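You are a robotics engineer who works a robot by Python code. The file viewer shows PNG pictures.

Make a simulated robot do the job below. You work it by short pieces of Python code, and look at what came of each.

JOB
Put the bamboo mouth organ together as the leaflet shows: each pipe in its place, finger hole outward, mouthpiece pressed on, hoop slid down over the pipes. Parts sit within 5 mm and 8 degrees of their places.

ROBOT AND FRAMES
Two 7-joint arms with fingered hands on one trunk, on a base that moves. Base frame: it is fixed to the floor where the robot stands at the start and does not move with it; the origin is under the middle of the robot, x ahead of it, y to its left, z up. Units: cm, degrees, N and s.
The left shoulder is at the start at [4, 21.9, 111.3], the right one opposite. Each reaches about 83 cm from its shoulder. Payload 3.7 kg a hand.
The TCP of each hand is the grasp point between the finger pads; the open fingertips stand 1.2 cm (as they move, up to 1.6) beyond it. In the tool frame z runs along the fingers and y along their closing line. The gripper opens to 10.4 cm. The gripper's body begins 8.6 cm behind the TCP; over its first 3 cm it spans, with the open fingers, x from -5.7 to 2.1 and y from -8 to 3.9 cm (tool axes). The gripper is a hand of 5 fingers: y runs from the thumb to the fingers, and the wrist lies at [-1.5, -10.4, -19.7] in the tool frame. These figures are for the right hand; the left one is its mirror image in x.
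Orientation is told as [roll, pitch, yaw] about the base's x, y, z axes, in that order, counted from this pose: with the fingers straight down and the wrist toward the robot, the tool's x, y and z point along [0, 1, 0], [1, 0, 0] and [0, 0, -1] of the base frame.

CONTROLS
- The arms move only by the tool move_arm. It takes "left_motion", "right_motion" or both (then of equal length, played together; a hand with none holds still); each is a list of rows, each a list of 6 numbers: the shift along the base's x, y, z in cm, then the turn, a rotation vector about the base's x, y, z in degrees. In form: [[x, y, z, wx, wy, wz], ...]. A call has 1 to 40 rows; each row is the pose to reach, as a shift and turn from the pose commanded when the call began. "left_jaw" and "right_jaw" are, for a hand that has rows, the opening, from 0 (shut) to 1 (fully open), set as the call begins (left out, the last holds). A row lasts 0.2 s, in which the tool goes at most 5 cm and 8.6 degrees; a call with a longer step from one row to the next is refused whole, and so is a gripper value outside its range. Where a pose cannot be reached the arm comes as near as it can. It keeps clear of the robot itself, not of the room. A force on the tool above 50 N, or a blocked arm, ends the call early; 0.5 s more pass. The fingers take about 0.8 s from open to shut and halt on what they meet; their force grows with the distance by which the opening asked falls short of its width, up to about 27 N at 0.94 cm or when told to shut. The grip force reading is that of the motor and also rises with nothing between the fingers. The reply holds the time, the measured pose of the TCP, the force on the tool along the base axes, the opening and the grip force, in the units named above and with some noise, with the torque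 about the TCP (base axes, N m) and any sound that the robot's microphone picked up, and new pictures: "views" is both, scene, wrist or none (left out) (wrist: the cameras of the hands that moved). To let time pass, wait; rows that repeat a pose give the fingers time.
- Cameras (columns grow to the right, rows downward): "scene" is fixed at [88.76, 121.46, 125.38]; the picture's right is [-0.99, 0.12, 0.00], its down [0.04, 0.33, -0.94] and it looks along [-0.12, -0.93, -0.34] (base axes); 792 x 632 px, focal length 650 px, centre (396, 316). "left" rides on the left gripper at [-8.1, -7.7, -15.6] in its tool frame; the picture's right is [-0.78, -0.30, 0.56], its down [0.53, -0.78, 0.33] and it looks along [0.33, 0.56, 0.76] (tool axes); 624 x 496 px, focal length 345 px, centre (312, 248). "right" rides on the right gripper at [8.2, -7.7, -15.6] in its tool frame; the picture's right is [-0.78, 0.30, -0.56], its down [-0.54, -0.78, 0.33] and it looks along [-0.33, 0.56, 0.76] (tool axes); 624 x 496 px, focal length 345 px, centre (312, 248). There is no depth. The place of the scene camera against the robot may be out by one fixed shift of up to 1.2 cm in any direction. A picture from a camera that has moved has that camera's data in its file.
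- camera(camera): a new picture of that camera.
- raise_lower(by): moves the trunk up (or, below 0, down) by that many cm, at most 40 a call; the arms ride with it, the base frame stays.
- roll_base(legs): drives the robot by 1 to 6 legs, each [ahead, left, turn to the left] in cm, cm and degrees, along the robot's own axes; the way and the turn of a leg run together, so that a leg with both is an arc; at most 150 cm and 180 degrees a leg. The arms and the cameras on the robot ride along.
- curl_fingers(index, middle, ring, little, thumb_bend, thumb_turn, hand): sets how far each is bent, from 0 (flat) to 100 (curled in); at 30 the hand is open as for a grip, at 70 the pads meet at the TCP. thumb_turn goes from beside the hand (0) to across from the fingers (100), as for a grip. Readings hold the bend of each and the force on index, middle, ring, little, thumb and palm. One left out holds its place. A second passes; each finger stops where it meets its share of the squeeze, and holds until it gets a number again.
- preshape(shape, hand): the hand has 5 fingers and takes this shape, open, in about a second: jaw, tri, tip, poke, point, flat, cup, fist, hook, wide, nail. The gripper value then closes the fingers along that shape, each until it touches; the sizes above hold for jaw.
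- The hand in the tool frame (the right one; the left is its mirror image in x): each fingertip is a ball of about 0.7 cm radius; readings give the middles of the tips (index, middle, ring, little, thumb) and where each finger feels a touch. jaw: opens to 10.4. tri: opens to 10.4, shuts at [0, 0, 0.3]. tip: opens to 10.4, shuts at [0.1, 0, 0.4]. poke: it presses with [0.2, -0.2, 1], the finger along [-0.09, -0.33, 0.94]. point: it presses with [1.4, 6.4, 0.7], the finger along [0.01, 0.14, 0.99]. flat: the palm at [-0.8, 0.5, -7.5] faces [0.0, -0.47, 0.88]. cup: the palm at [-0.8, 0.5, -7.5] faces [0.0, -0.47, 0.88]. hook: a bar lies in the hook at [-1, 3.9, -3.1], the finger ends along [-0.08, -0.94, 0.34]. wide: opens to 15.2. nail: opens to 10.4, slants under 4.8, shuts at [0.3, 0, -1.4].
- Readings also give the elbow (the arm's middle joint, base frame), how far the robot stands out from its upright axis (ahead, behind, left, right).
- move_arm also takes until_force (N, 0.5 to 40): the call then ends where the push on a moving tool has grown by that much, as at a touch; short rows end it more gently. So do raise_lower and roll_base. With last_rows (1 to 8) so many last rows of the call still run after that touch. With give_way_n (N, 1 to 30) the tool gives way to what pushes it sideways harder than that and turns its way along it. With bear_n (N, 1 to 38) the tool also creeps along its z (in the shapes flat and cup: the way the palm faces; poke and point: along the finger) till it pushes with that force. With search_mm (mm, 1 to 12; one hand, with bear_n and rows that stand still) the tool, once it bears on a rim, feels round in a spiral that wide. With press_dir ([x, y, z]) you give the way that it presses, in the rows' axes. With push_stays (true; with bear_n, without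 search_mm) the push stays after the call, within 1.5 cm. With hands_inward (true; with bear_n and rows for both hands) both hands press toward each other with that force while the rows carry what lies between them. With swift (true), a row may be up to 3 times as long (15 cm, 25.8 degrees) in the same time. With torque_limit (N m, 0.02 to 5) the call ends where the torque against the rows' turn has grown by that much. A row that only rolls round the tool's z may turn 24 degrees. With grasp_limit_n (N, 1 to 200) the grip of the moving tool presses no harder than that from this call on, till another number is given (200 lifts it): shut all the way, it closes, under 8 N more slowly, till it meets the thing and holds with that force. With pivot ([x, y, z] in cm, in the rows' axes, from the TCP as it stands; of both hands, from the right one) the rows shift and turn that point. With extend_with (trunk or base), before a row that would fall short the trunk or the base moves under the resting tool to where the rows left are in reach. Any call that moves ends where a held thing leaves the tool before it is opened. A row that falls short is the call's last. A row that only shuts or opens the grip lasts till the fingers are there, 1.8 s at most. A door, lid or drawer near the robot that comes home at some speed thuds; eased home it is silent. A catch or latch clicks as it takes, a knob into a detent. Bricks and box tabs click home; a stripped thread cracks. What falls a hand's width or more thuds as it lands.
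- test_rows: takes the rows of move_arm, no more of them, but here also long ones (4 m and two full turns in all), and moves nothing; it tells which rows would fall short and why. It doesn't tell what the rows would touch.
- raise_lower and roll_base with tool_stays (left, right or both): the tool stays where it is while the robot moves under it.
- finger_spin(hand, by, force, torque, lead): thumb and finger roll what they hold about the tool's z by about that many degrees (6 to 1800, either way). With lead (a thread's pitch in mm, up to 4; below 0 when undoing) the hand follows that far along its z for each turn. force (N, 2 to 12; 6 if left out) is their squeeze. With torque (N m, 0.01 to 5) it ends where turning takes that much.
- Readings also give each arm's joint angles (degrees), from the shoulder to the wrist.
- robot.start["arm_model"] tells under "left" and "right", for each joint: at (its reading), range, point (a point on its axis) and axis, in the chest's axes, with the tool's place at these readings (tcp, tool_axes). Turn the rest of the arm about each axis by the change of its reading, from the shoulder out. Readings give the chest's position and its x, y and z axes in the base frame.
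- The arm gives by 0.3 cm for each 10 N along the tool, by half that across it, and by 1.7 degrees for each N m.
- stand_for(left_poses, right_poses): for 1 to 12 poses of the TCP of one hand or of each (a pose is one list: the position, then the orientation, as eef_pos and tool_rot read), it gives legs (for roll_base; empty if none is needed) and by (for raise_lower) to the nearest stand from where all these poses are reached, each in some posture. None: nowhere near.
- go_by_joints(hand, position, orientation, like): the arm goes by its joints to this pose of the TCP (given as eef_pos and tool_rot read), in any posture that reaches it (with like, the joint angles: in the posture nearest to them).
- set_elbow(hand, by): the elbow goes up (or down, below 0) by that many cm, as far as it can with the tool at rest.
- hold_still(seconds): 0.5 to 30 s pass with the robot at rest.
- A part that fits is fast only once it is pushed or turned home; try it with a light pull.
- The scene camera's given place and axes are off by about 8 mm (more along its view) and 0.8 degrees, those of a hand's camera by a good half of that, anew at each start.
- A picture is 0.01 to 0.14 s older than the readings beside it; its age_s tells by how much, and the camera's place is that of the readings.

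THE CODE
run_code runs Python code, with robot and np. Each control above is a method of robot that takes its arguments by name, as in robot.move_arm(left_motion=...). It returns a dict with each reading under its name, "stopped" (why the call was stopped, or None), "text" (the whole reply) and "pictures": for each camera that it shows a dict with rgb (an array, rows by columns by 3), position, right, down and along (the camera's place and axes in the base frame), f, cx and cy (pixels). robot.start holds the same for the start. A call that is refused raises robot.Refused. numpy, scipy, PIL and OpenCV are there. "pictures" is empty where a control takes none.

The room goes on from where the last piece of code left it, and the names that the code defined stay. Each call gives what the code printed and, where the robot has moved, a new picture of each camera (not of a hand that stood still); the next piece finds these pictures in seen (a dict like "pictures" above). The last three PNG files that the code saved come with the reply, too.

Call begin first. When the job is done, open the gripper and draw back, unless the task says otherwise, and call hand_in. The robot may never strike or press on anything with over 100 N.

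Request:
begin()

```text
The code runs in /workdir/runs/start0.
t: 0.0
left_eef_pos: [31.59, 32.93, 114.26]
left_tool_rot: [-0.1, 0.1, 0.0]
left_contact_force: [-1.0, -0.4, -0.2]
left_torque: [-0.03, -0.01, 0.07]
left_opening: 10.36
left_grasp_force: 0.0
left_shape: jaw
left_bend: [30.0, 30.0, 30.0, 30.0, 30.0, 97.0]
left_finger forces: [0.0, 0.0, 0.0, 0.1, 0.0, 0.1]
left_fingertips: [[-0.63, 5.8, 0.29], [1.18, 5.93, 0.44], [2.84, 6.02, 0.0], [4.29, 5.73, -1.93], [-0.04, -5.93, 0.09]]
left_joint angles: [26.8, 108.9, 17.6, 126.8, 108.9, -84.2, 40.4]
left_elbow: [0.78, 51.63, 121.8]
right_eef_pos: [42.52, 0.63, 114.02]
right_tool_rot: [0.0, 0.0, 0.0]
right_contact_force: [-0.2, -0.2, 1.6]
right_torque: [-0.01, -0.01, -0.01]
right_opening: 10.32
right_grasp_force: 0.1
right_shape: jaw
right_bend: [30.0, 30.0, 30.0, 30.0, 30.0, 97.0]
right_finger forces: [0.1, 0.0, 0.1, 0.1, 0.0, 0.0]
right_fingertips: [[0.59, 5.79, 0.22], [-1.1, 5.92, 0.48], [-2.8, 5.83, -0.11], [-4.3, 5.75, -1.91], [-0.07, -5.86, 0.22]]
right_joint angles: [114.8, 16.4, -73.6, 101.8, -99.2, 104.7, -97.4]
right_elbow: [31.52, -29.37, 124.8]
trunk travel left (down, up): [-35.0, 12.1]
robot x, y, heading: [-0.33, -0.16, 0.1]
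stands out: [50.2, 37.4, 59.6, 35.0]
chest position: [-0.02, 0.18, 111.14]
chest axes: [[1.0, 0.0, -0.0007], [0.0, 1.0, -0.0016], [0.0007, 0.0016, 1.0]]
at 0 s; pictures: scene, right, left
```

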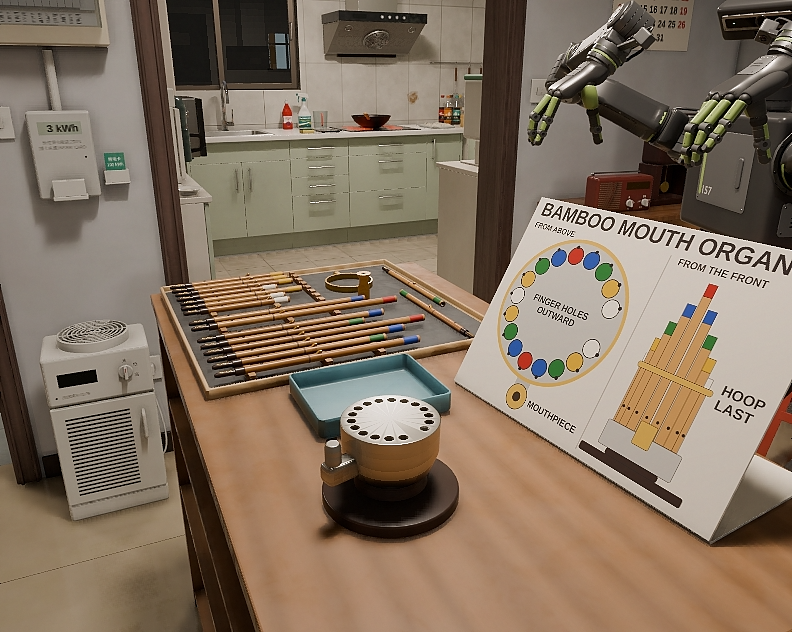

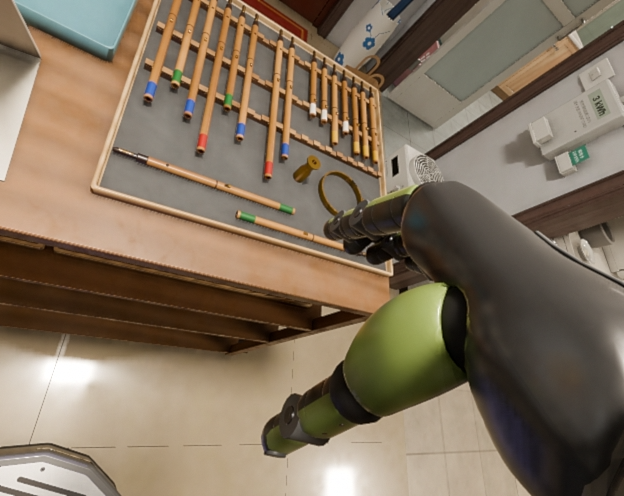

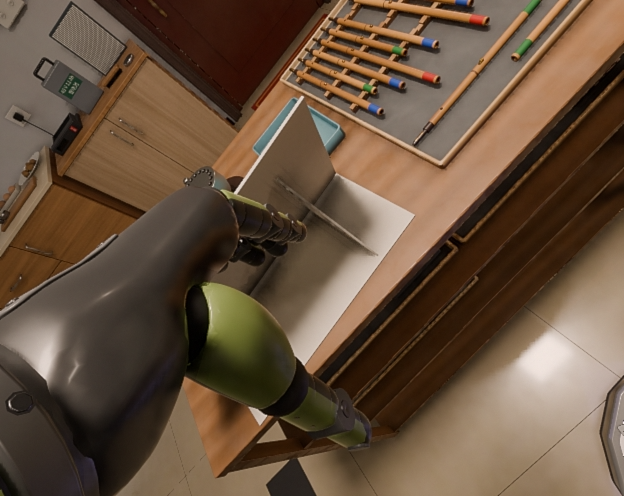

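```python
import numpy as np, cv2, os, json
from PIL import Image
print(robot.start.keys())
for k,v in robot.start['pictures'].items():
    print(k,{a:(b if a!='rgb' else b.shape) for a,b in v.items()})
print(robot.start['arm_model'])
def crop(pic,x0,y0,x1,y1,s,name):
    im=Image.fromarray(pic['rgb'] if isinstance(pic,dict) else pic).crop((x0,y0,x1,y1))
    im=im.resize((int((x1-x0)*s),int((y1-y0)*s)),Image.BICUBIC); im.save(name)
sc=robot.start['pictures']['scene']
crop(sc,450,190,792,550,3.2,'a.png')
crop(sc,150,240,490,420,4,'b.png')
crop(sc,300,370,480,550,6,'c.png')
print(os.listdir('.'))
```

```text
dict_keys(['stopped', 'text', 't', 'left_eef_pos', 'left_tool_rot', 'left_contact_force', 'left_torque', 'left_opening', 'left_grasp_force', 'left_shape', 'left_bend', 'left_finger forces', 'left_fingertips', 'left_joint angles', 'left_elbow', 'right_eef_pos', 'right_tool_rot', 'right_contact_force', 'right_torque', 'right_opening', 'right_grasp_force', 'right_shape', 'right_bend', 'right_finger forces', 'right_fingertips', 'right_joint angles', 'right_elbow', 'trunk travel left (down, up)', 'robot x, y, heading', 'stands out', 'chest position', 'chest axes', 'pictures', 'arm_model'])
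scene {'position': array([ 88.76, 121.46, 125.38]), 'right': array([-0.9925,  0.1222,  0.    ]), 'down': array([ 0.0411,  0.3338, -0.9418]), 'along': array([-0.1151, -0.9347, -0.3363]), 'f': 650.2, 'cx': 396.0, 'cy': 316.0, 'age_s': 0.054, 'rgb': (632, 792, 3)}
right {'position': array([ 35.07,   8.67, 129.69]), 'right': array([ 0.2959, -0.7761,  0.5569]), 'down': array([-0.7772, -0.5345, -0.3319]), 'along': array([ 0.5552, -0.3345, -0.7614]), 'f': 345.3, 'cx': 312.0, 'cy': 248.0, 'age_s': 0.023, 'rgb': (496, 624, 3)}
left {'position': array([ 23.87,  24.96, 129.73]), 'right': array([-0.296 , -0.7766, -0.5562]), 'down': array([-0.7772,  0.5343, -0.3324]), 'along': array([ 0.5553,  0.3338, -0.7617]), 'f': 345.3, 'cx': 312.0, 'cy': 248.0, 'age_s': 0.014, 'rgb': (496, 624, 3)}
{'left': {'at': [26.84, 108.92, 17.56, 126.77, 108.93, -84.23, 40.39], 'range': [[-66.0, 170.0], [-23.0, 147.0], [-147.0, 147.0], [2.0, 144.0], [-164.0, 164.0], [-115.0, 115.0], [-172.0, 172.0]], 'point': [[3.92, 14.88, 0.09], [3.92, 21.73, 0.1], [2.52, 30.73, 2.86], [0.71, 51.53, 10.69], [7.58, 46.88, 15.49], [20.83, 34.03, 22.96], [24.15, 34.04, 18.57]], 'axis': [[0.0, -1.0, -0.0016], [0.892, -0.0007, 0.4521], [0.1466, -0.9455, -0.2907], [0.6768, 0.3102, -0.6676], [-0.6656, 0.6452, -0.375], [-0.517, -0.7611, -0.3918], [-0.6024, -0.0017, 0.7982]], 'slides': [False, False, False, False, False, False, False], 'tcp': [31.29, 32.57, 3.24], 'tool_axes': [[-0.0004, 1.0, 0.0019], [1.0, 0.0004, 0.0007], [0.0007, 0.0019, -1.0]]}, 'right': {'at': [114.77, 16.42, -73.62, 101.82, -99.18, 104.75, -97.45], 'range': [[-66.0, 170.0], [-23.0, 147.0], [-147.0, 147.0], [2.0, 144.0], [-164.0, 164.0], [-115.0, 115.0], [-172.0, 172.0]], 'point': [[3.92, -15.24, 0.04], [3.92, -22.1, 0.03], [12.2, -24.79, 3.85], [31.79, -29.24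, 13.52], [33.05, -20.44, 17.09], [31.99, -1.37, 22.69], [35.3, -1.36, 18.3]], 'axis': [[0.0, -1.0, -0.0016], [0.4196, 0.0015, -0.9077], [0.8707, -0.2834, 0.4021], [-0.475, -0.2718, 0.837], [-0.0532, 0.9582, 0.281], [-0.7914, 0.1311, -0.597], [0.6024, 0.0018, -0.7982]], 'slides': [False, False, False, False, False, False, False], 'tcp': [42.45, 0.18, 2.98], 'tool_axes': [[0.0001, 1.0, 0.0024], [1.0, -0.0001, 0.0008], [0.0008, 0.0024, -1.0]]}}
['now.json', '.link', '.new', 'a.png', '.mark', 'c.png', '.shown', 'printed.txt', 'pics', 'b.png']
at 0 s; pictures: a.png, b.png, c.png
```

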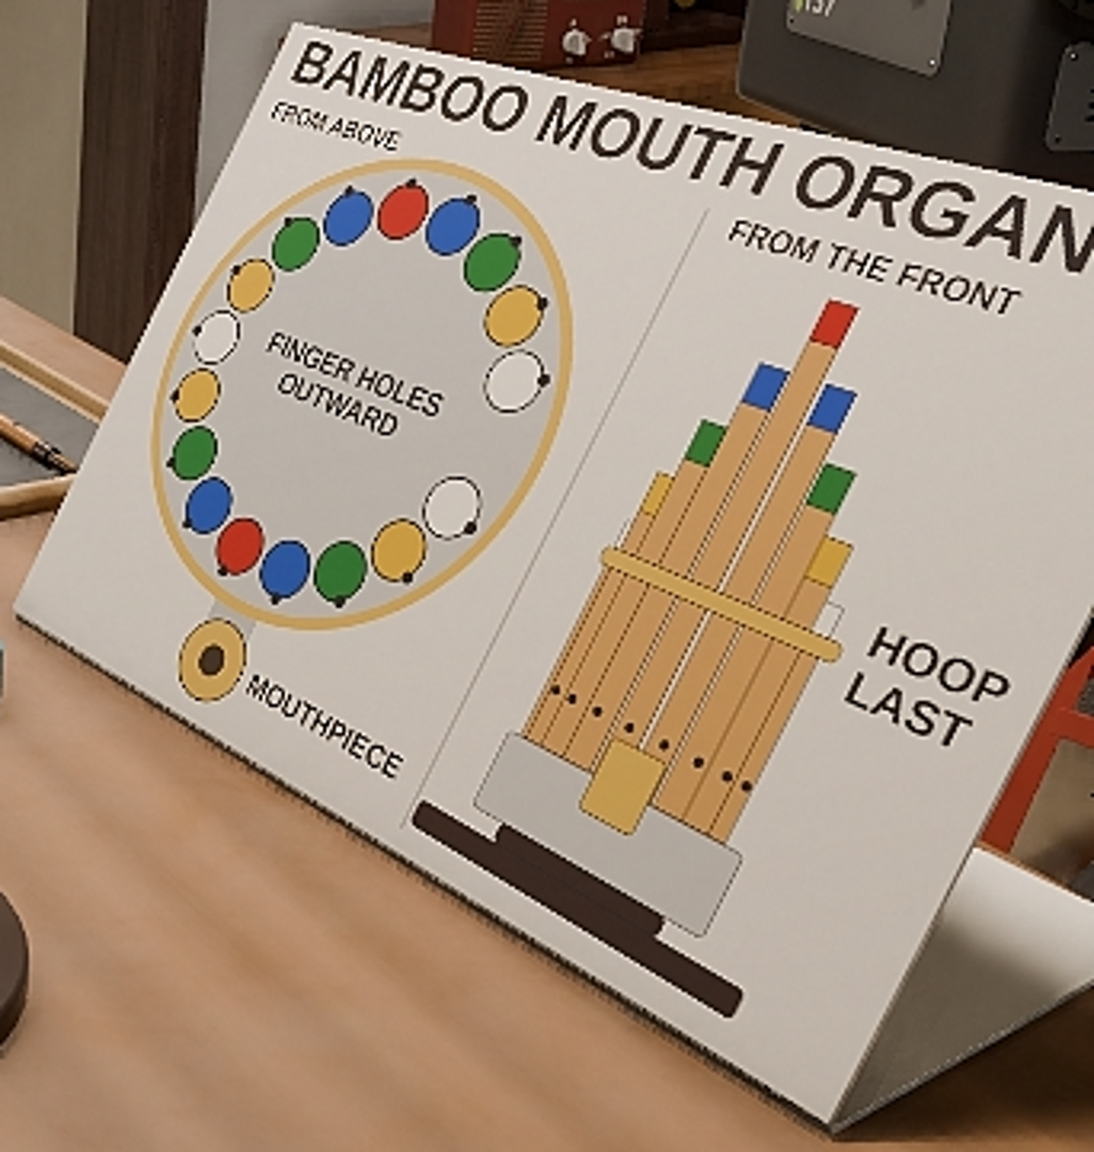

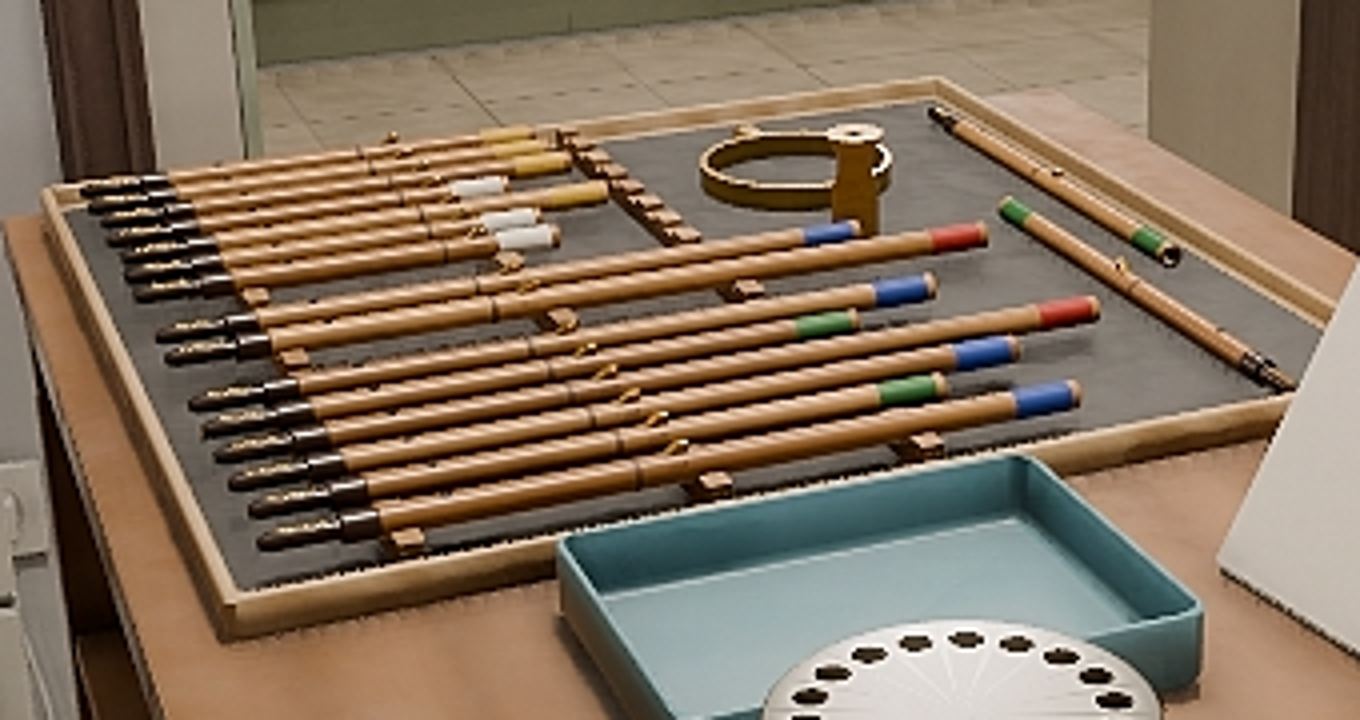

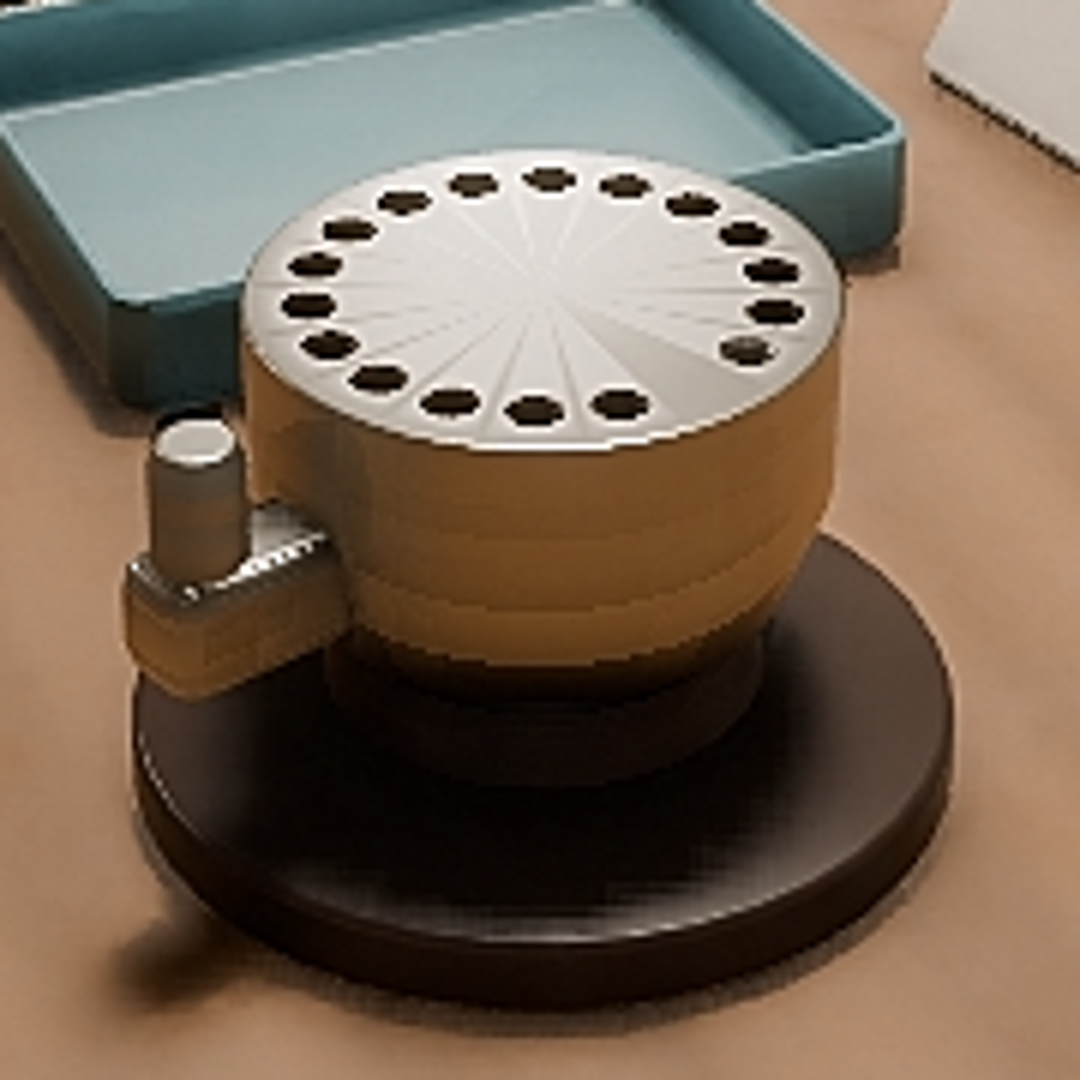

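```python
import time
def ray(pic,u,v):
    d=np.array(pic['along'])+np.array(pic['right'])*(u-pic['cx'])/pic['f']+np.array(pic['down'])*(v-pic['cy'])/pic['f']
    return np.array(pic['position'],float),d/np.linalg.norm(d)
def onz(pic,u,v,z):
    o,d=ray(pic,u,v); return o+d*(z-o[2])/d[2]
def tri(obs):
    A=np.zeros((3,3));b=np.zeros(3);rs=[]
    for pic,u,v in obs:
        o,d=ray(pic,u,v);M=np.eye(3)-np.outer(d,d);A+=M;b+=M@o;rs.append((o,M))
    p=np.linalg.solve(A,b)
    return p,[round(float(np.linalg.norm(M@(p-o))),2) for o,M in rs]
def proj(pic,p):
    q=np.asarray(p,float)-pic['position']
    z=q@pic['along']
    return np.stack([pic['cx']+pic['f']*(q@pic['right'])/z,pic['cy']+pic['f']*(q@pic['down'])/z],-1)
np.set_printoptions(precision=2,suppress=True,linewidth=160)
P=robot.start['pictures'];R_=P['right'];L_=P['left']
print('tray corner',tri([(R_,94,188),(L_,442,163)]))
print('red1',tri([(R_,201,151),(L_,438,79),(sc,424,317)]))
print('red2',tri([(R_,268,177),(L_,488,21),(sc,396,298)]))
print('tray far corner',tri([(R_,391,272),(sc,384,260)]))
for n,(u,v) in dict(tbl1=(152,296),tbl2=(258,632),tbl3=(415,262),leaf1=(455,382),leaf2=(711,545),stand=(390,500),tray1=(207,400),tray2=(160,292)).items():
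    print(n,[onz(sc,u,v,z) for z in (75,80,85)])
crop(R_,80,0,420,290,4,'a.png')
crop(L_,160,0,624,496,2.3,'b.png')
```

```text
tray corner (array([58.08, 20.04, 81.67]), [0.11, 0.11])
red1 (array([70.21, 12.58, 85.46]), [0.56, 0.78, 0.31])
red2 (array([73.84,  1.91, 85.57]), [0.53, 0.98, 0.53])
tray far corner (array([ 73.17, -28.09,  85.8 ]), [0.08, 0.08])
tbl1 [array([130.74, -40.96,  75.  ]), array([126.57, -24.84,  80.  ]), array([122.41,  -8.72,  85.  ])]
tbl2 [array([96.09, 70.8 , 75.  ]), array([95.36, 75.83, 80.  ]), array([94.64, 80.86, 85.  ])]
tbl3 [array([ 59.96, -65.72,  75.  ]), array([ 62.82, -47.14,  80.  ]), array([ 65.68, -28.56,  85.  ])]
leaf1 [array([65.32, 17.68, 75.  ]), array([67.64, 27.98, 80.  ]), array([69.97, 38.28, 85.  ])]
leaf2 [array([44.91, 64.3 , 75.  ]), array([49.26, 69.97, 80.  ]), array([53.61, 75.64, 85.  ])]
stand [array([80.88, 51.14, 75.  ]), array([81.66, 58.12, 80.  ]), array([82.44, 65.1 , 85.  ])]
tray1 [array([108.42,  19.47,  75.  ]), array([106.47,  29.59,  80.  ]), array([104.52,  39.72,  85.  ])]
tray2 [array([129.46, -44.18,  75.  ]), array([125.42, -27.74,  80.  ]), array([121.38, -11.3 ,  85.  ])]
at 0 s; pictures: a.png, b.png
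```

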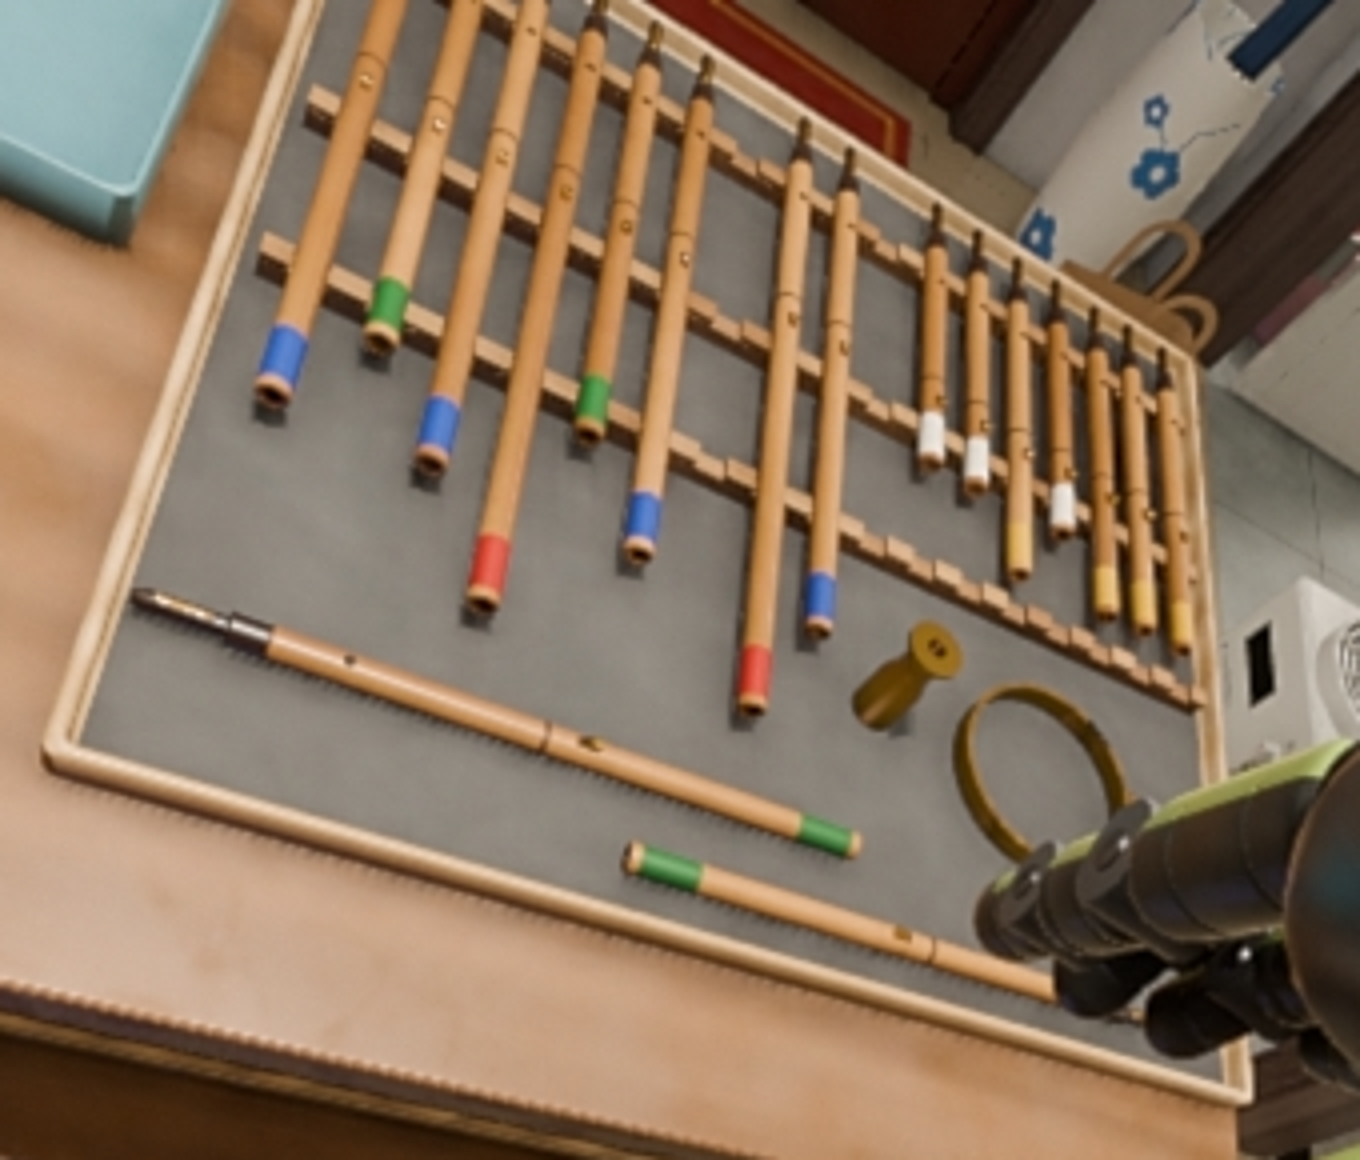

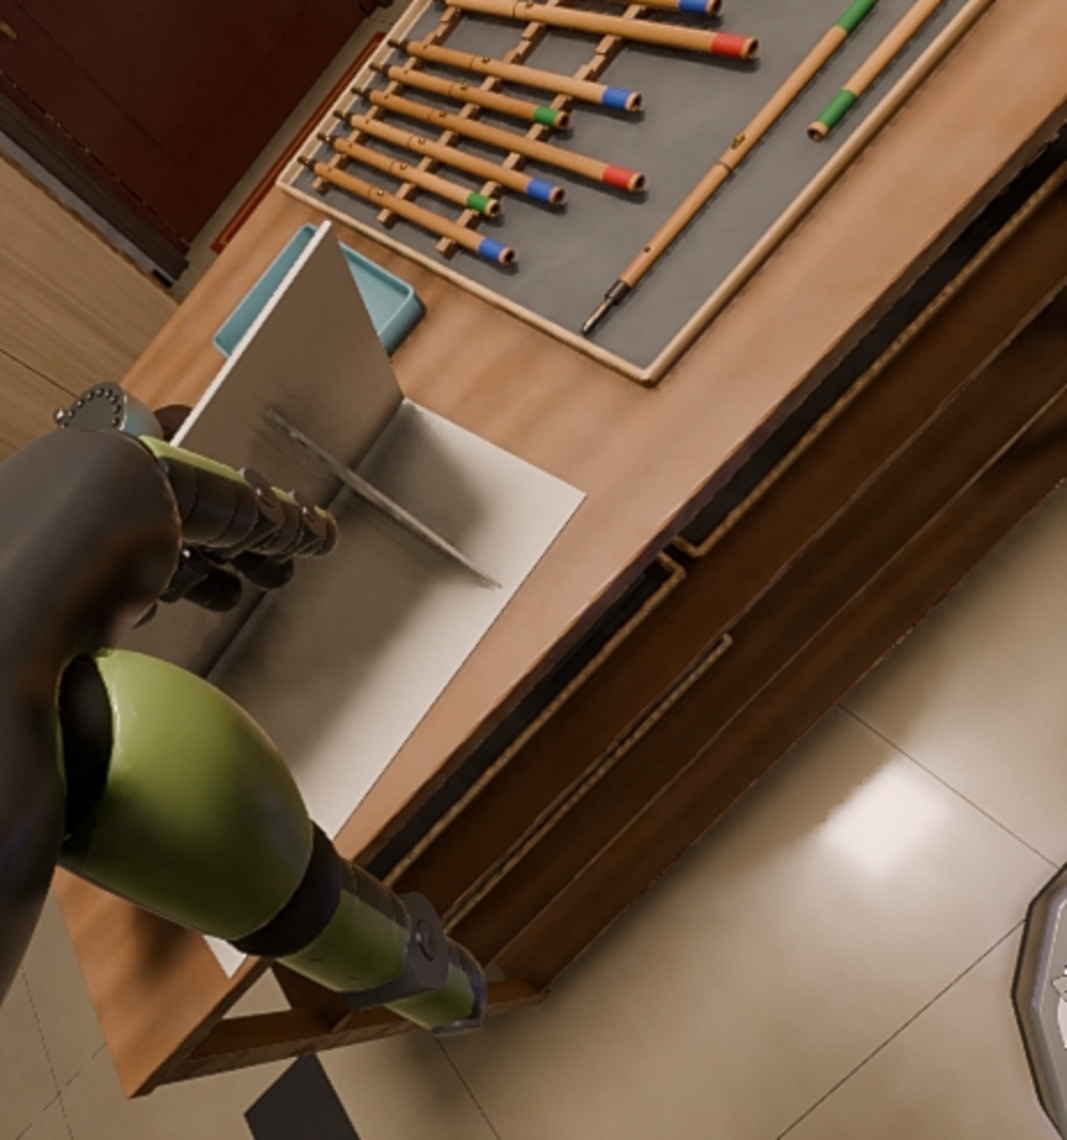

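```python
lib = r'''
import numpy as np, cv2, os, json, pickle, time
from PIL import Image, ImageDraw
from scipy.spatial.transform import Rotation as Rot
from scipy.optimize import least_squares
np.set_printoptions(precision=2,suppress=True,linewidth=170)
R0=np.array([[0,1,0],[1,0,0],[0,0,-1.]])
def A(*x): return np.array(x if len(x)>1 else x[0],float)
def unit(v): v=np.asarray(v,float); return v/np.linalg.norm(v)
def rpy2R(r): return Rot.from_euler('xyz',r,degrees=True).as_matrix()@R0
def R2rpy(R): return Rot.from_matrix(R@R0.T).as_euler('xyz',degrees=True)
def rv(v): return Rot.from_rotvec(np.radians(np.asarray(v,float))).as_matrix()
def Rz(a): return rv([0,0,a])
def lg(R): return np.degrees(Rot.from_matrix(R).as_rotvec())
def crop(pic,x0,y0,x1,y1,s,name=None):
    im=Image.fromarray(pic['rgb'] if isinstance(pic,dict) else pic).crop((int(x0),int(y0),int(x1),int(y1)))
    im=im.resize((int((int(x1)-int(x0))*s),int((int(y1)-int(y0))*s)),Image.BICUBIC)
    if name: im.save(name)
    return im
def ray(pic,u,v):
    d=np.array(pic['along'])+np.array(pic['right'])*(u-pic['cx'])/pic['f']+np.array(pic['down'])*(v-pic['cy'])/pic['f']
    return np.array(pic['position'],float),d/np.linalg.norm(d)
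def onz(pic,u,v,z):
    o,d=ray(pic,u,v); return o+d*(z-o[2])/d[2]
def tri(obs):
    M0=np.zeros((3,3));b=np.zeros(3);rs=[]
    for pic,u,v in obs:
        o,d=ray(pic,u,v);M=np.eye(3)-np.outer(d,d);M0+=M;b+=M@o;rs.append((o,M))
    p=np.linalg.solve(M0,b)
    return p,[round(float(np.linalg.norm(M@(p-o))),2) for o,M in rs]
def proj(pic,p):
    q=np.asarray(p,float)-pic['position']
    z=q@pic['along']
    return np.stack([pic['cx']+pic['f']*(q@pic['right'])/z,pic['cy']+pic['f']*(q@pic['down'])/z],-1)
if 'S' not in globals(): S={'last':robot.start}
def upd(r):
    d=dict(S['last']); d.update({k:v for k,v in r.items() if k!='pictures'}); S['last']=d; return r
def pose(h,r=None):
    r=r or S['last']; return A(r[h+'_eef_pos']),rpy2R(r[h+'_tool_rot'])
def st(h=None):
    r=S['last']
    for k in ([h] if h else ['left','right']):
        print(k,'p',A(r[k+'_eef_pos']),'rpy',A(r[k+'_tool_rot']),'F',A(r[k+'_contact_force']),'op',r[k+'_opening'],'q',np.round(r[k+'_joint angles']).astype(int),'elb',np.round(r[k+'_elbow']))
def mkrows(p0,Ra,way,vs=4.0,ws=7.5,minn=1):
    rows=[];p=p0;R=Ra
    for p1,R1 in way:
        p1=p if p1 is None else A(p1); R1=R if R1 is None else R1
        w=lg(R1@R.T); n=max(minn,int(np.ceil(max(np.linalg.norm(p1-p)/vs,np.linalg.norm(w)/ws))))
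        for i in range(1,n+1):
            rows.append((p+(p1-p)*i/n, rv(w*i/n)@R))
        p=p1;R=R1
    return rows
def rel(rows,p0,Ra): return [[float(x) for x in np.r_[p-p0,lg(R@Ra.T)]] for p,R in rows]
def goto(h,way,vs=4.0,ws=7.5,hold=0,**kw):
    if isinstance(way,tuple): way=[way]
    p0,Ra=pose(h); rows=mkrows(p0,Ra,way,vs,ws); rows+= [rows[-1]]*hold
    if 'jaw' in kw: kw[h+'_jaw']=kw.pop('jaw')
    while rows:
        ch=rows[:40]
        n=len(ch)
        for i,(p,R) in enumerate(ch):
            if np.linalg.norm(lg(R@Ra.T))>170: n=i;break
        ch=rows[:n]; rows=rows[n:]
        r=upd(robot.move_arm(**{h+'_motion':rel(ch,p0,Ra)},**kw)); kw.pop(h+'_jaw',None)
        if r['stopped']: print('STOPPED',r['stopped']); break
        p0,Ra=ch[-1]
    p,R=pose(h); e=np.linalg.norm(p-ch[-1][0]); a=np.linalg.norm(lg(R@ch[-1][1].T))
    if (e>0.5 or a>2) and not r['stopped']: print('OFF by',round(e,2),round(a,1), [l for l in r['text'].split('\n') if not l.startswith(('left_','right_','t:','trunk t','robot x','stands','chest'))])
    return r
def test(h,way,vs=8,ws=15):
    if isinstance(way,tuple): way=[way]
    p0,Ra=pose(h); rows=mkrows(p0,Ra,way,vs,ws)
    r=robot.test_rows(**{h+'_motion':rel(rows,p0,Ra)}); return r['text']
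CAMT={}
for h in ('left','right'):
    pc=robot.start['pictures'][h]; p,R=pose(h,robot.start)
    CAMT[h]=(R.T@(pc['position']-p),R.T@np.c_[pc['right'],pc['down'],pc['along']])
def snap(c):
    r=robot.camera(camera=c); upd(r); pc=r['pictures'][c]; pc['cam']=c; return pc
'''
open('lib.py','w').write(lib); exec(lib)
print(CAMT)
for z in (81,82):
  print('z',z)
  print('near edge R',[onz(R_,u,v,z) for u,v in [(0,228),(200,274),(388,320)]])
  print('near edge L',[onz(L_,u,v,z) for u,v in [(623,50),(450,238),(218,476),(187,392)]])
  print('far edge S',[onz(sc,u,v,z) for u,v in [(152,296),(205,465),(258,632),(415,262)]])
  print('leaf',[onz(sc,u,v,z) for u,v in [(455,382),(711,545)]],[onz(L_,u,v,z) for u,v in [(335,174),(414,214)]])
print(tri([(sc,541,197),(L_,302,97)]), tri([(sc,455,382),(L_,335,174)]))
print('floor',[ (n,onz(sc,u,v,0)) for n,(u,v) in dict(h1=(72,520),h2=(168,498),door=(20,485),door2=(48,478)).items()])
r=robot.camera(camera='scene'); print(r.keys()); print(r['text'])
```

```text
{'left': (array([ -8.  ,  -7.75, -15.44]), array([[-0.78,  0.53,  0.34],
       [-0.3 , -0.78,  0.56],
       [ 0.56,  0.33,  0.76]])), 'right': (array([  8.04,  -7.45, -15.67]), array([[-0.78, -0.53, -0.33],
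       [ 0.3 , -0.78,  0.56],
       [-0.56,  0.33,  0.76]]))}
z 81
near edge R [array([48.08, 24.22, 81.  ]), array([55.25,  2.48, 81.  ]), array([ 66.58, -33.74,  81.  ])]
near edge L [array([57.25, -5.59, 81.  ]), array([46.85, 25.36, 81.  ]), array([31.08, 77.7 , 81.  ]), array([47.46, 83.37, 81.  ])]
far edge S [array([125.74, -21.62,  81.  ]), array([103.7 ,  49.59,  81.  ]), array([95.22, 76.83, 81.  ]), array([ 63.39, -43.42,  81.  ])]
leaf [array([68.11, 30.04, 81.  ]), array([50.13, 71.11, 81.  ])] [array([70.9 , 36.18, 81.  ]), array([53.57, 27.79, 81.  ])]
z 82
near edge R [array([47.82, 23.9 , 82.  ]), array([54.83,  2.6 , 82.  ]), array([ 65.94, -32.87,  82.  ])]
near edge L [array([56.57, -4.96, 82.  ]), array([46.38, 25.35, 82.  ]), array([30.93, 76.62, 82.  ]), array([46.97, 82.17, 82.  ])]
far edge S [array([124.91, -18.4 ,  82.  ]), array([103.36,  51.21,  82.  ]), array([95.07, 77.84, 82.  ]), array([ 63.96, -39.71,  82.  ])]
leaf [array([68.57, 32.1 , 82.  ]), array([51.  , 72.24, 82.  ])] [array([69.94, 35.95, 82.  ]), array([52.96, 27.73, 82.  ])]
(array([ 55.58,  29.04, 109.29]), [0.54, 0.54]) (array([69.06, 35.53, 83.38]), [0.36, 0.36])
floor [('h1', array([166.63, -55.33,   0.  ])), ('h2', array([139.85, -63.31,   0.  ])), ('door', array([190.07, -76.74,   0.  ])), ('door2', array([182.38, -79.9 ,   0.  ]))]
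dict_keys(['stopped', 'text', 'taken', 'pictures'])
taken
at 0 s; pictures: none, as the robot has not moved
```

```python
upd(robot.raise_lower(by=10))
st()
print(test('right',(A(42,-12,145),rpy2R([0,-25,25]))))
print(test('left',(A(30,35,145),rpy2R([0,-25,10]))))
goto('right',(A(42,-12,145),rpy2R([0,-25,25])))
goto('left',(A(30,35,145),rpy2R([0,-25,10])))
st()
```

```text
left p [ 31.46  32.93 124.08] rpy [-0.2  0.2  0. ] F [ 0.6 -0.4 -0.4] op 10.36 q [ 27 109  17 127 109 -84  40] elb [  1.  52. 132.]
right p [ 42.76   0.57 123.97] rpy [-0.1  0.1  0. ] F [-0.4 -0.1  0.2] op 10.32 q [115  16 -74 102 -99 105 -97] elb [ 32. -29. 135.]
every row is in reach
right fingertips at the last pose, as now bent (base frame): [[46.4, -9.3, 147.4], [47.2, -10.8, 147.4], [47.8, -12.4, 147.7], [47.5, -14.2, 149.4], [37.0, -14.4, 142.5]]
every row is in reach
left fingertips at the last pose, as now bent (base frame): [[35.3, 35.2, 147.5], [35.2, 36.9, 147.5], [34.8, 38.6, 147.9], [33.5, 39.9, 149.5], [24.7, 34.0, 142.6]]
left p [ 30.09  34.91 145.11] rpy [  0.2 -25.5   9.8] F [ 0.  -0.5  0.8] op 10.36 q [ 31 126  31 107 110 -82  38] elb [ -5.  47. 139.]
right p [ 41.87 -12.   145.26] rpy [  0.  -24.9  24.8] F [-0.1  0.4  0.1] op 10.32 q [ 128   41  -60   97  -91   90 -140] elb [ 23. -41. 138.]
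at 5 s; pictures: scene, right, left
```

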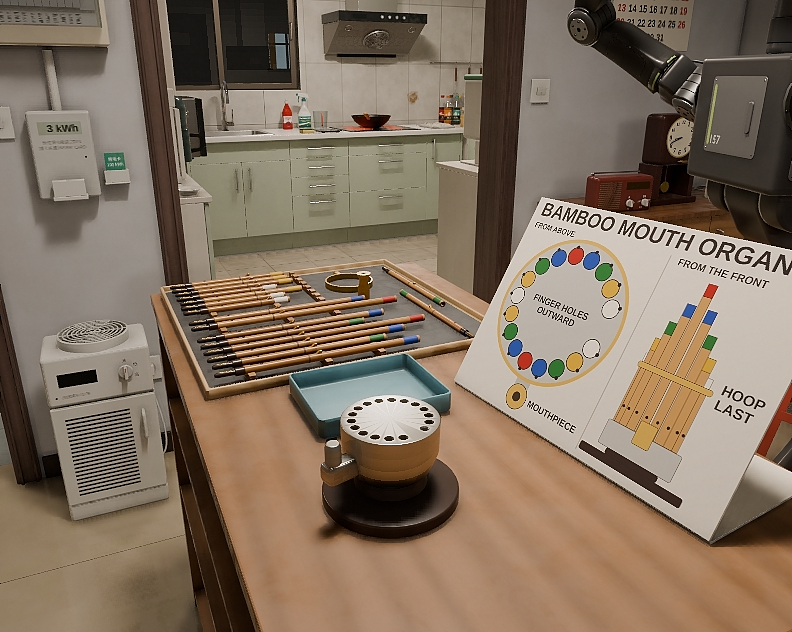

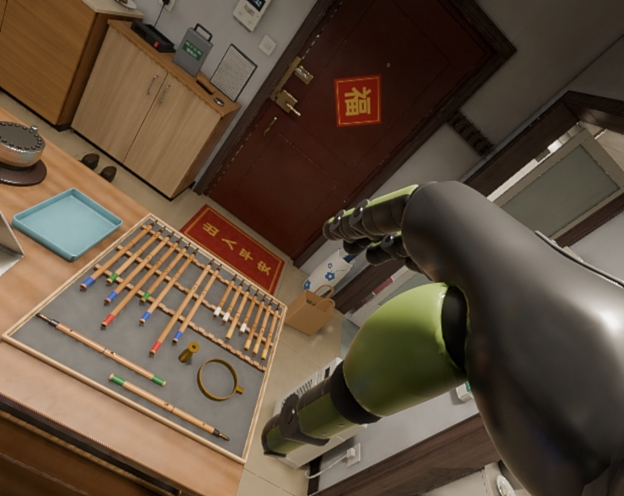

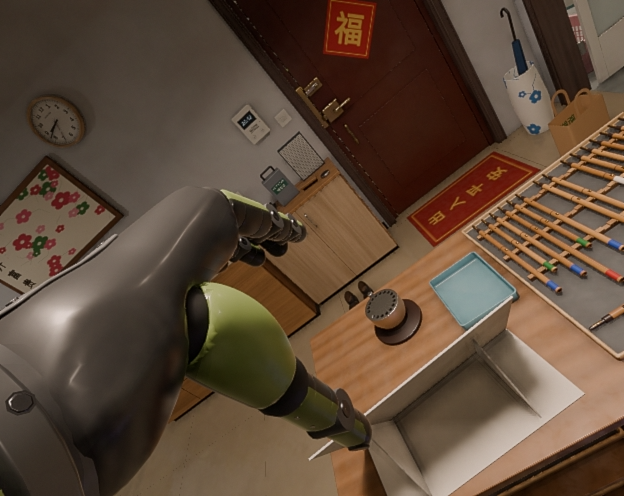

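```python
pics=[seen['left'],seen['right']]
for p,r in [((28,42,145),[0,-20,55]),((10,55,145),[0,-20,100])]:
    print(test('left',(A(p),rpy2R(r)))[:200])
    goto('left',(A(p),rpy2R(r))); pics.append(snap('left'))
def ortho(pic,z,x0,x1,y0,y1,s):
    # image: up = +x, left = +y
    xs=np.arange(x1,x0,-1/s); ys=np.arange(y1,y0,-1/s)
    X,Y=np.meshgrid(xs,ys,indexing='ij'); Pp=np.stack([X,Y,np.full_like(X,z)],-1)
    uv=proj(pic,Pp).astype(np.float32); dep=(Pp-pic['position'])@pic['along']
    uv[dep<1]=-10
    return cv2.remap(pic['rgb'],uv[...,0]-0.5,uv[...,1]-0.5,cv2.INTER_CUBIC)
def grid(im,x0,x1,y0,y1,s,step):
    im=Image.fromarray(im); d=ImageDraw.Draw(im)
    for x in np.arange(np.ceil(x0/step)*step,x1,step):
        d.line([(0,(x1-x)*s),(im.width,(x1-x)*s)],fill=(0,255,255)); d.text((2,(x1-x)*s),'x%g'%x,fill=(255,255,0))
    for y in np.arange(np.ceil(y0/step)*step,y1,step):
        d.line([((y1-y)*s,0),((y1-y)*s,im.height)],fill=(0,255,255)); d.text(((y1-y)*s+2,2),'y%g'%y,fill=(255,255,0))
    return im
ims=[grid(ortho(p,0,-80,320,-100,300,1.4),-80,320,-100,300,1.4,50) for p in pics]
W=Image.new('RGB',(1120,1120))
for i,im in enumerate(ims): W.paste(im,(560*(i%2),560*(i//2)))
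W.save('a.png'); Image.fromarray(pics[2]['rgb']).save('b.png')
st('left')
```

```text
every row is in reach
left fingertips at the last pose, as now bent (base frame): [[31.5, 46.3, 146.7], [30.2, 47.4, 146.7], [28.8, 48.3, 147.1], [27.0, 48.4, 148.7], [24.8, 37.6, 142.9]]
left hand would fall short: row 4 (row 4: joint 2, 6 at its end (1 is at the shoulder); short by 3.7 cm and 8.0 degrees; another posture of the arm reaches the last pose; with extend_with the robot lo
OFF by 3.68 7.7 ['left hand out of reach, approached as far as the arm can: row 6 (row 6: joint 2, 6 at its end (1 is at the shoulder); short by 0.5 cm and 1.0 degrees)', "left joints allow a turn about the tool's z of: [130.0, 0.0]"]
left p [ 13.23  53.24 144.82] rpy [  0.  -19.9  92.3] F [-0.1 -0.4  0.1] op 10.37 q [  40  146    3  101   86 -116   67] elb [-11.  40. 143.]
at 10 s; pictures: scene, left, a.png, b.png
```

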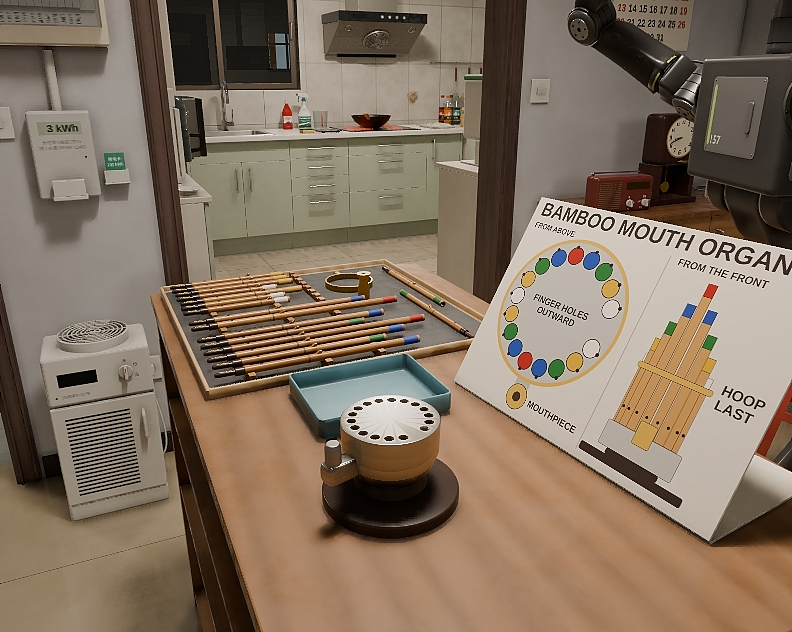

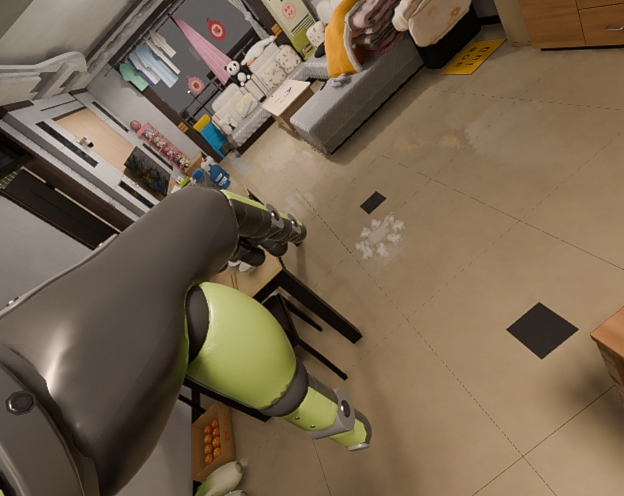

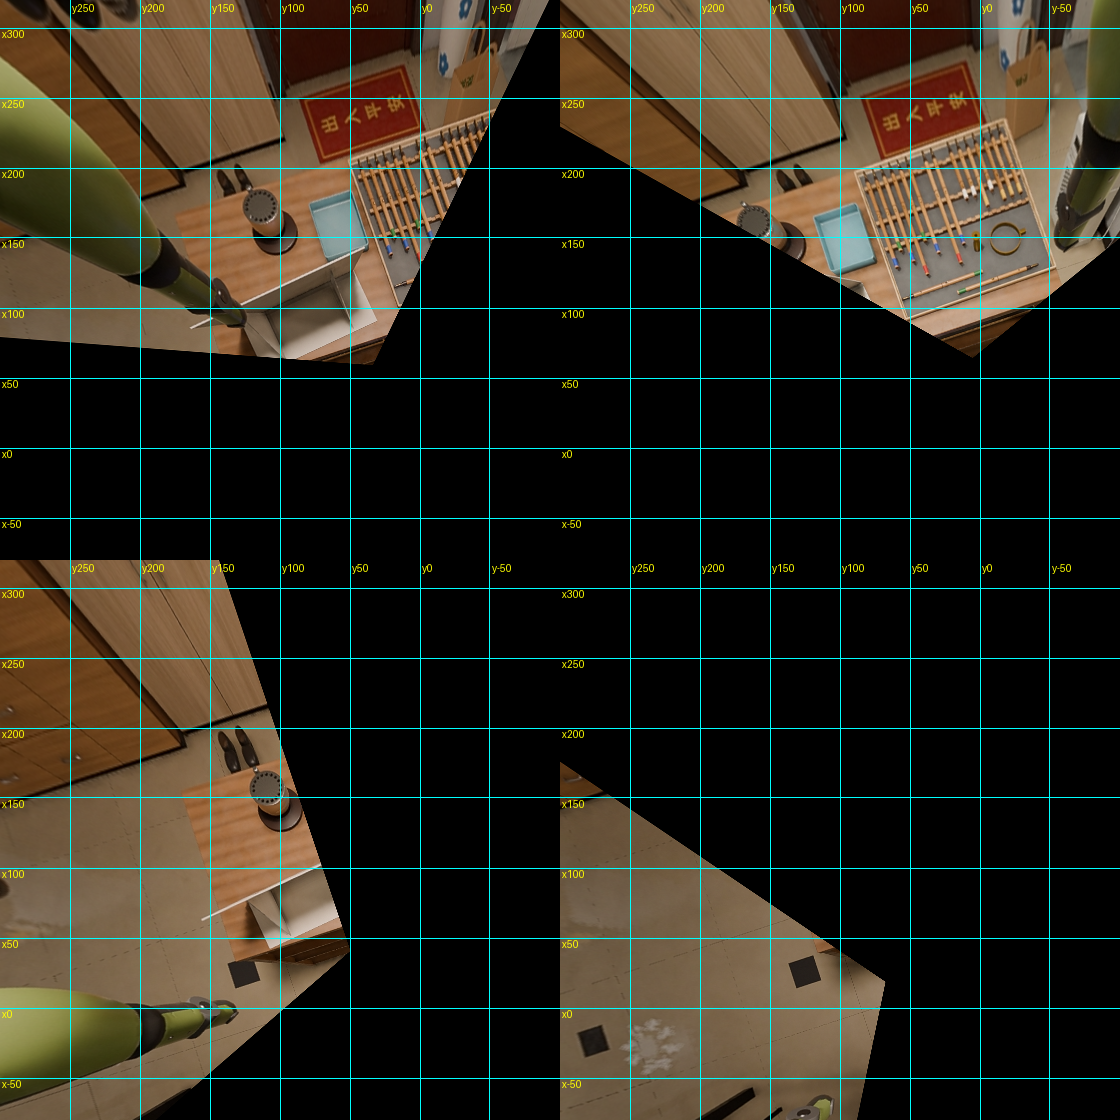

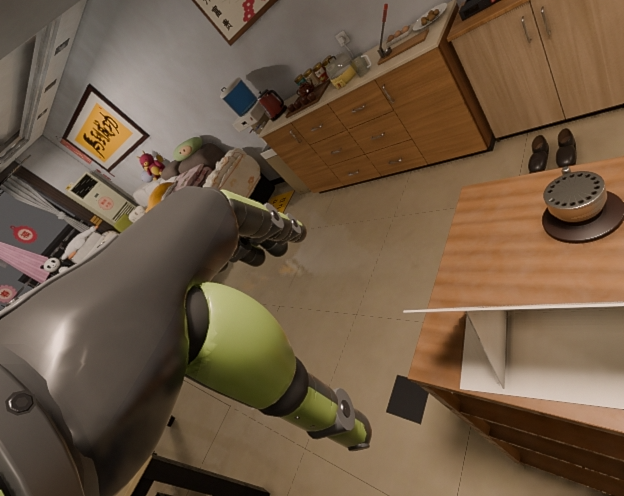

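```python
Ps=[];Cs=[];Bs=[];Qs=[]
for i in range(8):
    r=upd(robot.hold_still(seconds=0.5)); Ps.append(r['right_eef_pos']+r['right_tool_rot']); Bs.append(list(r['robot x, y, heading'])+list(r['chest position']));Qs.append(r['right_joint angles'])
    pc=snap('right'); Cs.append(np.r_[pc['position'],pc['along']*100])
print(np.array(Ps));print(np.array(Cs));print(np.array(Bs));print(np.array(Qs))
print(r['text'])
U=A(np.cos(np.radians(18)),np.sin(np.radians(18)),0);V=A(-U[1],U[0],0)
def uv(p): return A(p@U,p@V,p[2])
for n,(u,v) in dict(c1=(460,188),c2=(410,376),e=(623,158)).items(): print(n,uv(onz(pics[2],u,v,83)))
for n,(u,v) in dict(sh1=(535,170),sh2=(565,166),sh3=(541,136),cab=(492,150),cab2=(313,192),leg=(436,440)).items(): print(n,uv(onz(pics[2],u,v,0)))
for n,(u,v) in dict(t1=(3,337),t2=(151,214),t3=(286,305),t4=(244,461)).items(): print(n,uv(onz(pics[1],u,v,85)))
print('base',[ [onz(R_,u,v,z) for u,v in [(0,447),(55,443),(90,453),(118,494)]] for z in (15,30)])
print('base',[ [onz(L_,u,v,z) for u,v in [(622,378),(606,400),(601,440),(612,494)]] for z in (15,30)])
```

```text
[[ 41.8  -11.93 145.2    0.   -24.9   24.8 ]
 [ 41.81 -11.93 145.2    0.   -24.9   24.8 ]
 [ 41.81 -11.93 145.2    0.   -24.9   24.8 ]
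 [ 41.81 -11.93 145.2    0.   -24.9   24.8 ]
 [ 41.81 -11.93 145.2    0.   -24.9   24.8 ]
 [ 41.81 -11.93 145.2    0.   -24.9   24.8 ]
 [ 41.81 -11.93 145.2    0.   -24.9   24.8 ]
 [ 41.81 -11.93 145.2    0.   -24.9   24.8 ]]
[[ 26.28 -10.45 156.08  88.96   4.51 -45.46]
 [ 26.28 -10.45 156.08  88.95   4.51 -45.46]
 [ 26.28 -10.45 156.08  88.95   4.5  -45.46]
 [ 26.28 -10.45 156.08  88.95   4.5  -45.46]
 [ 26.28 -10.45 156.08  88.95   4.5  -45.46]
 [ 26.28 -10.45 156.08  88.95   4.51 -45.46]
 [ 26.28 -10.45 156.08  88.95   4.5  -45.46]
 [ 26.28 -10.45 156.08  88.95   4.5  -45.46]]
[[ -0.33  -0.16   0.1    0.     0.09 121.36]
 [ -0.33  -0.16   0.1    0.     0.09 121.36]
 [ -0.33  -0.16   0.1    0.     0.09 121.36]
 [ -0.33  -0.16   0.1    0.     0.09 121.36]
 [ -0.33  -0.16   0.1    0.     0.09 121.36]
 [ -0.33  -0.16   0.1    0.     0.09 121.36]
 [ -0.33  -0.16   0.1    0.     0.09 121.36]
 [ -0.33  -0.16   0.1    0.     0.09 121.36]]
[[ 128.2   40.5  -60.1   96.7  -91.    89.7 -140.4]
 [ 128.2   40.5  -60.1   96.7  -91.    89.7 -140.4]
 [ 128.2   40.5  -60.1   96.7  -91.    89.7 -140.4]
 [ 128.2   40.5  -60.1   96.7  -91.    89.7 -140.4]
 [ 128.2   40.5  -60.1   96.7  -91.    89.7 -140.4]
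 [ 128.2   40.5  -60.1   96.7  -91.    89.7 -140.4]
 [ 128.2   40.5  -60.1   96.7  -91.    89.7 -140.4]
 [ 128.2   40.5  -60.1   96.7  -91.    89.7 -140.4]]
t: 13.6
left_eef_pos: [13.24, 53.23, 144.82]
left_tool_rot: [0.0, -19.9, 92.3]
left_contact_force: [1.0, -0.5, -0.2]
left_mean force: [-0.54, 0.02, 0.07]
left_torque: [-0.01, 0.0, -0.01]
left_opening: 10.37
left_grasp_force: 0.1
left_shape: jaw
left_bend: [30.0, 30.0, 30.0, 30.0, 30.0, 97.0]
left_finger forces: [0.0, 0.1, 0.0, 0.0, 0.1, 0.1]
left_fingertips: [[-0.63, 5.8, 0.29], [1.18, 5.93, 0.44], [2.84, 6.02, 0.0], [4.29, 5.73, -1.93], [-0.04, -5.93, 0.09]]
left_joint angles: [40.0, 146.1, 2.6, 100.6, 86.3, -115.8, 67.1]
left_elbow: [-11.19, 39.56, 142.96]
right_eef_pos: [41.81, -11.93, 145.2]
right_tool_rot: [0.0, -24.9, 24.8]
right_contact_force: [0.4, 0.9, -0.2]
right_mean force: [-0.33, 0.17, -0.09]
right_torque: [-0.04, 0.02, 0.01]
right_opening: 10.32
right_grasp_force: 0.1
right_shape: jaw
right_bend: [30.0, 30.0, 30.0, 30.0, 30.0, 97.0]
right_finger forces: [0.1, 0.1, 0.0, 0.0, 0.1, 0.0]
right_fingertips: [[0.59, 5.79, 0.22], [-1.1, 5.92, 0.48], [-2.8, 5.83, -0.11], [-4.3, 5.75, -1.91], [-0.07, -5.86, 0.22]]
right_joint angles: [128.2, 40.5, -60.1, 96.7, -91.0, 89.7, -140.4]
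right_elbow: [23.32, -41.06, 137.84]
trunk travel left (down, up): [-45.0, 2.1]
robot x, y, heading: [-0.33, -0.16, 0.1]
stands out: [49.0, 30.7, 60.0, 48.9]
chest position: [0.0, 0.09, 121.36]
chest axes: [[1.0, 0.0, -0.0001], [0.0, 1.0, -0.0006], [0.0001, 0.0006, 1.0]]
c1 [112.39  63.94  83.  ]
c2 [53.2  62.92 83.  ]
e [112.32  26.45  83.  ]
sh1 [203.03  74.06   0.  ]
sh2 [201.66  59.96   0.  ]
sh3 [231.32  73.94   0.  ]
cab [229.71 101.52   0.  ]
cab2 [234.15 278.46   0.  ]
leg [50.6  94.35  0.  ]
t1 [59.15  0.05 85.  ]
t2 [109.94   1.06  85.  ]
t3 [111.92 -50.08  85.  ]
t4 [ 60.7  -51.08  85.  ]
base [[array([22.46, 13.3 , 15.  ]), array([26.33,  3.73, 15.  ]), array([26.67, -4.65, 15.  ]), array([ 20.66, -15.76,  15.  ])], [array([24.11, 12.69, 30.  ]), array([27.47,  4.38, 30.  ]), array([27.77, -2.9 , 30.  ]), array([ 22.54, -12.57,  30.  ])]]
base [[array([23.62, 11.53, 15.  ]), array([20.64, 17.3 , 15.  ]), array([13.75, 23.41, 15.  ]), array([ 4.08, 28.04, 15.  ])], [array([23.65, 13.29, 30.  ]), array([21.07, 18.3 , 30.  ]), array([15.07, 23.61, 30.  ]), array([ 6.67, 27.63, 30.  ])]]
at 14 s; pictures: scene
```

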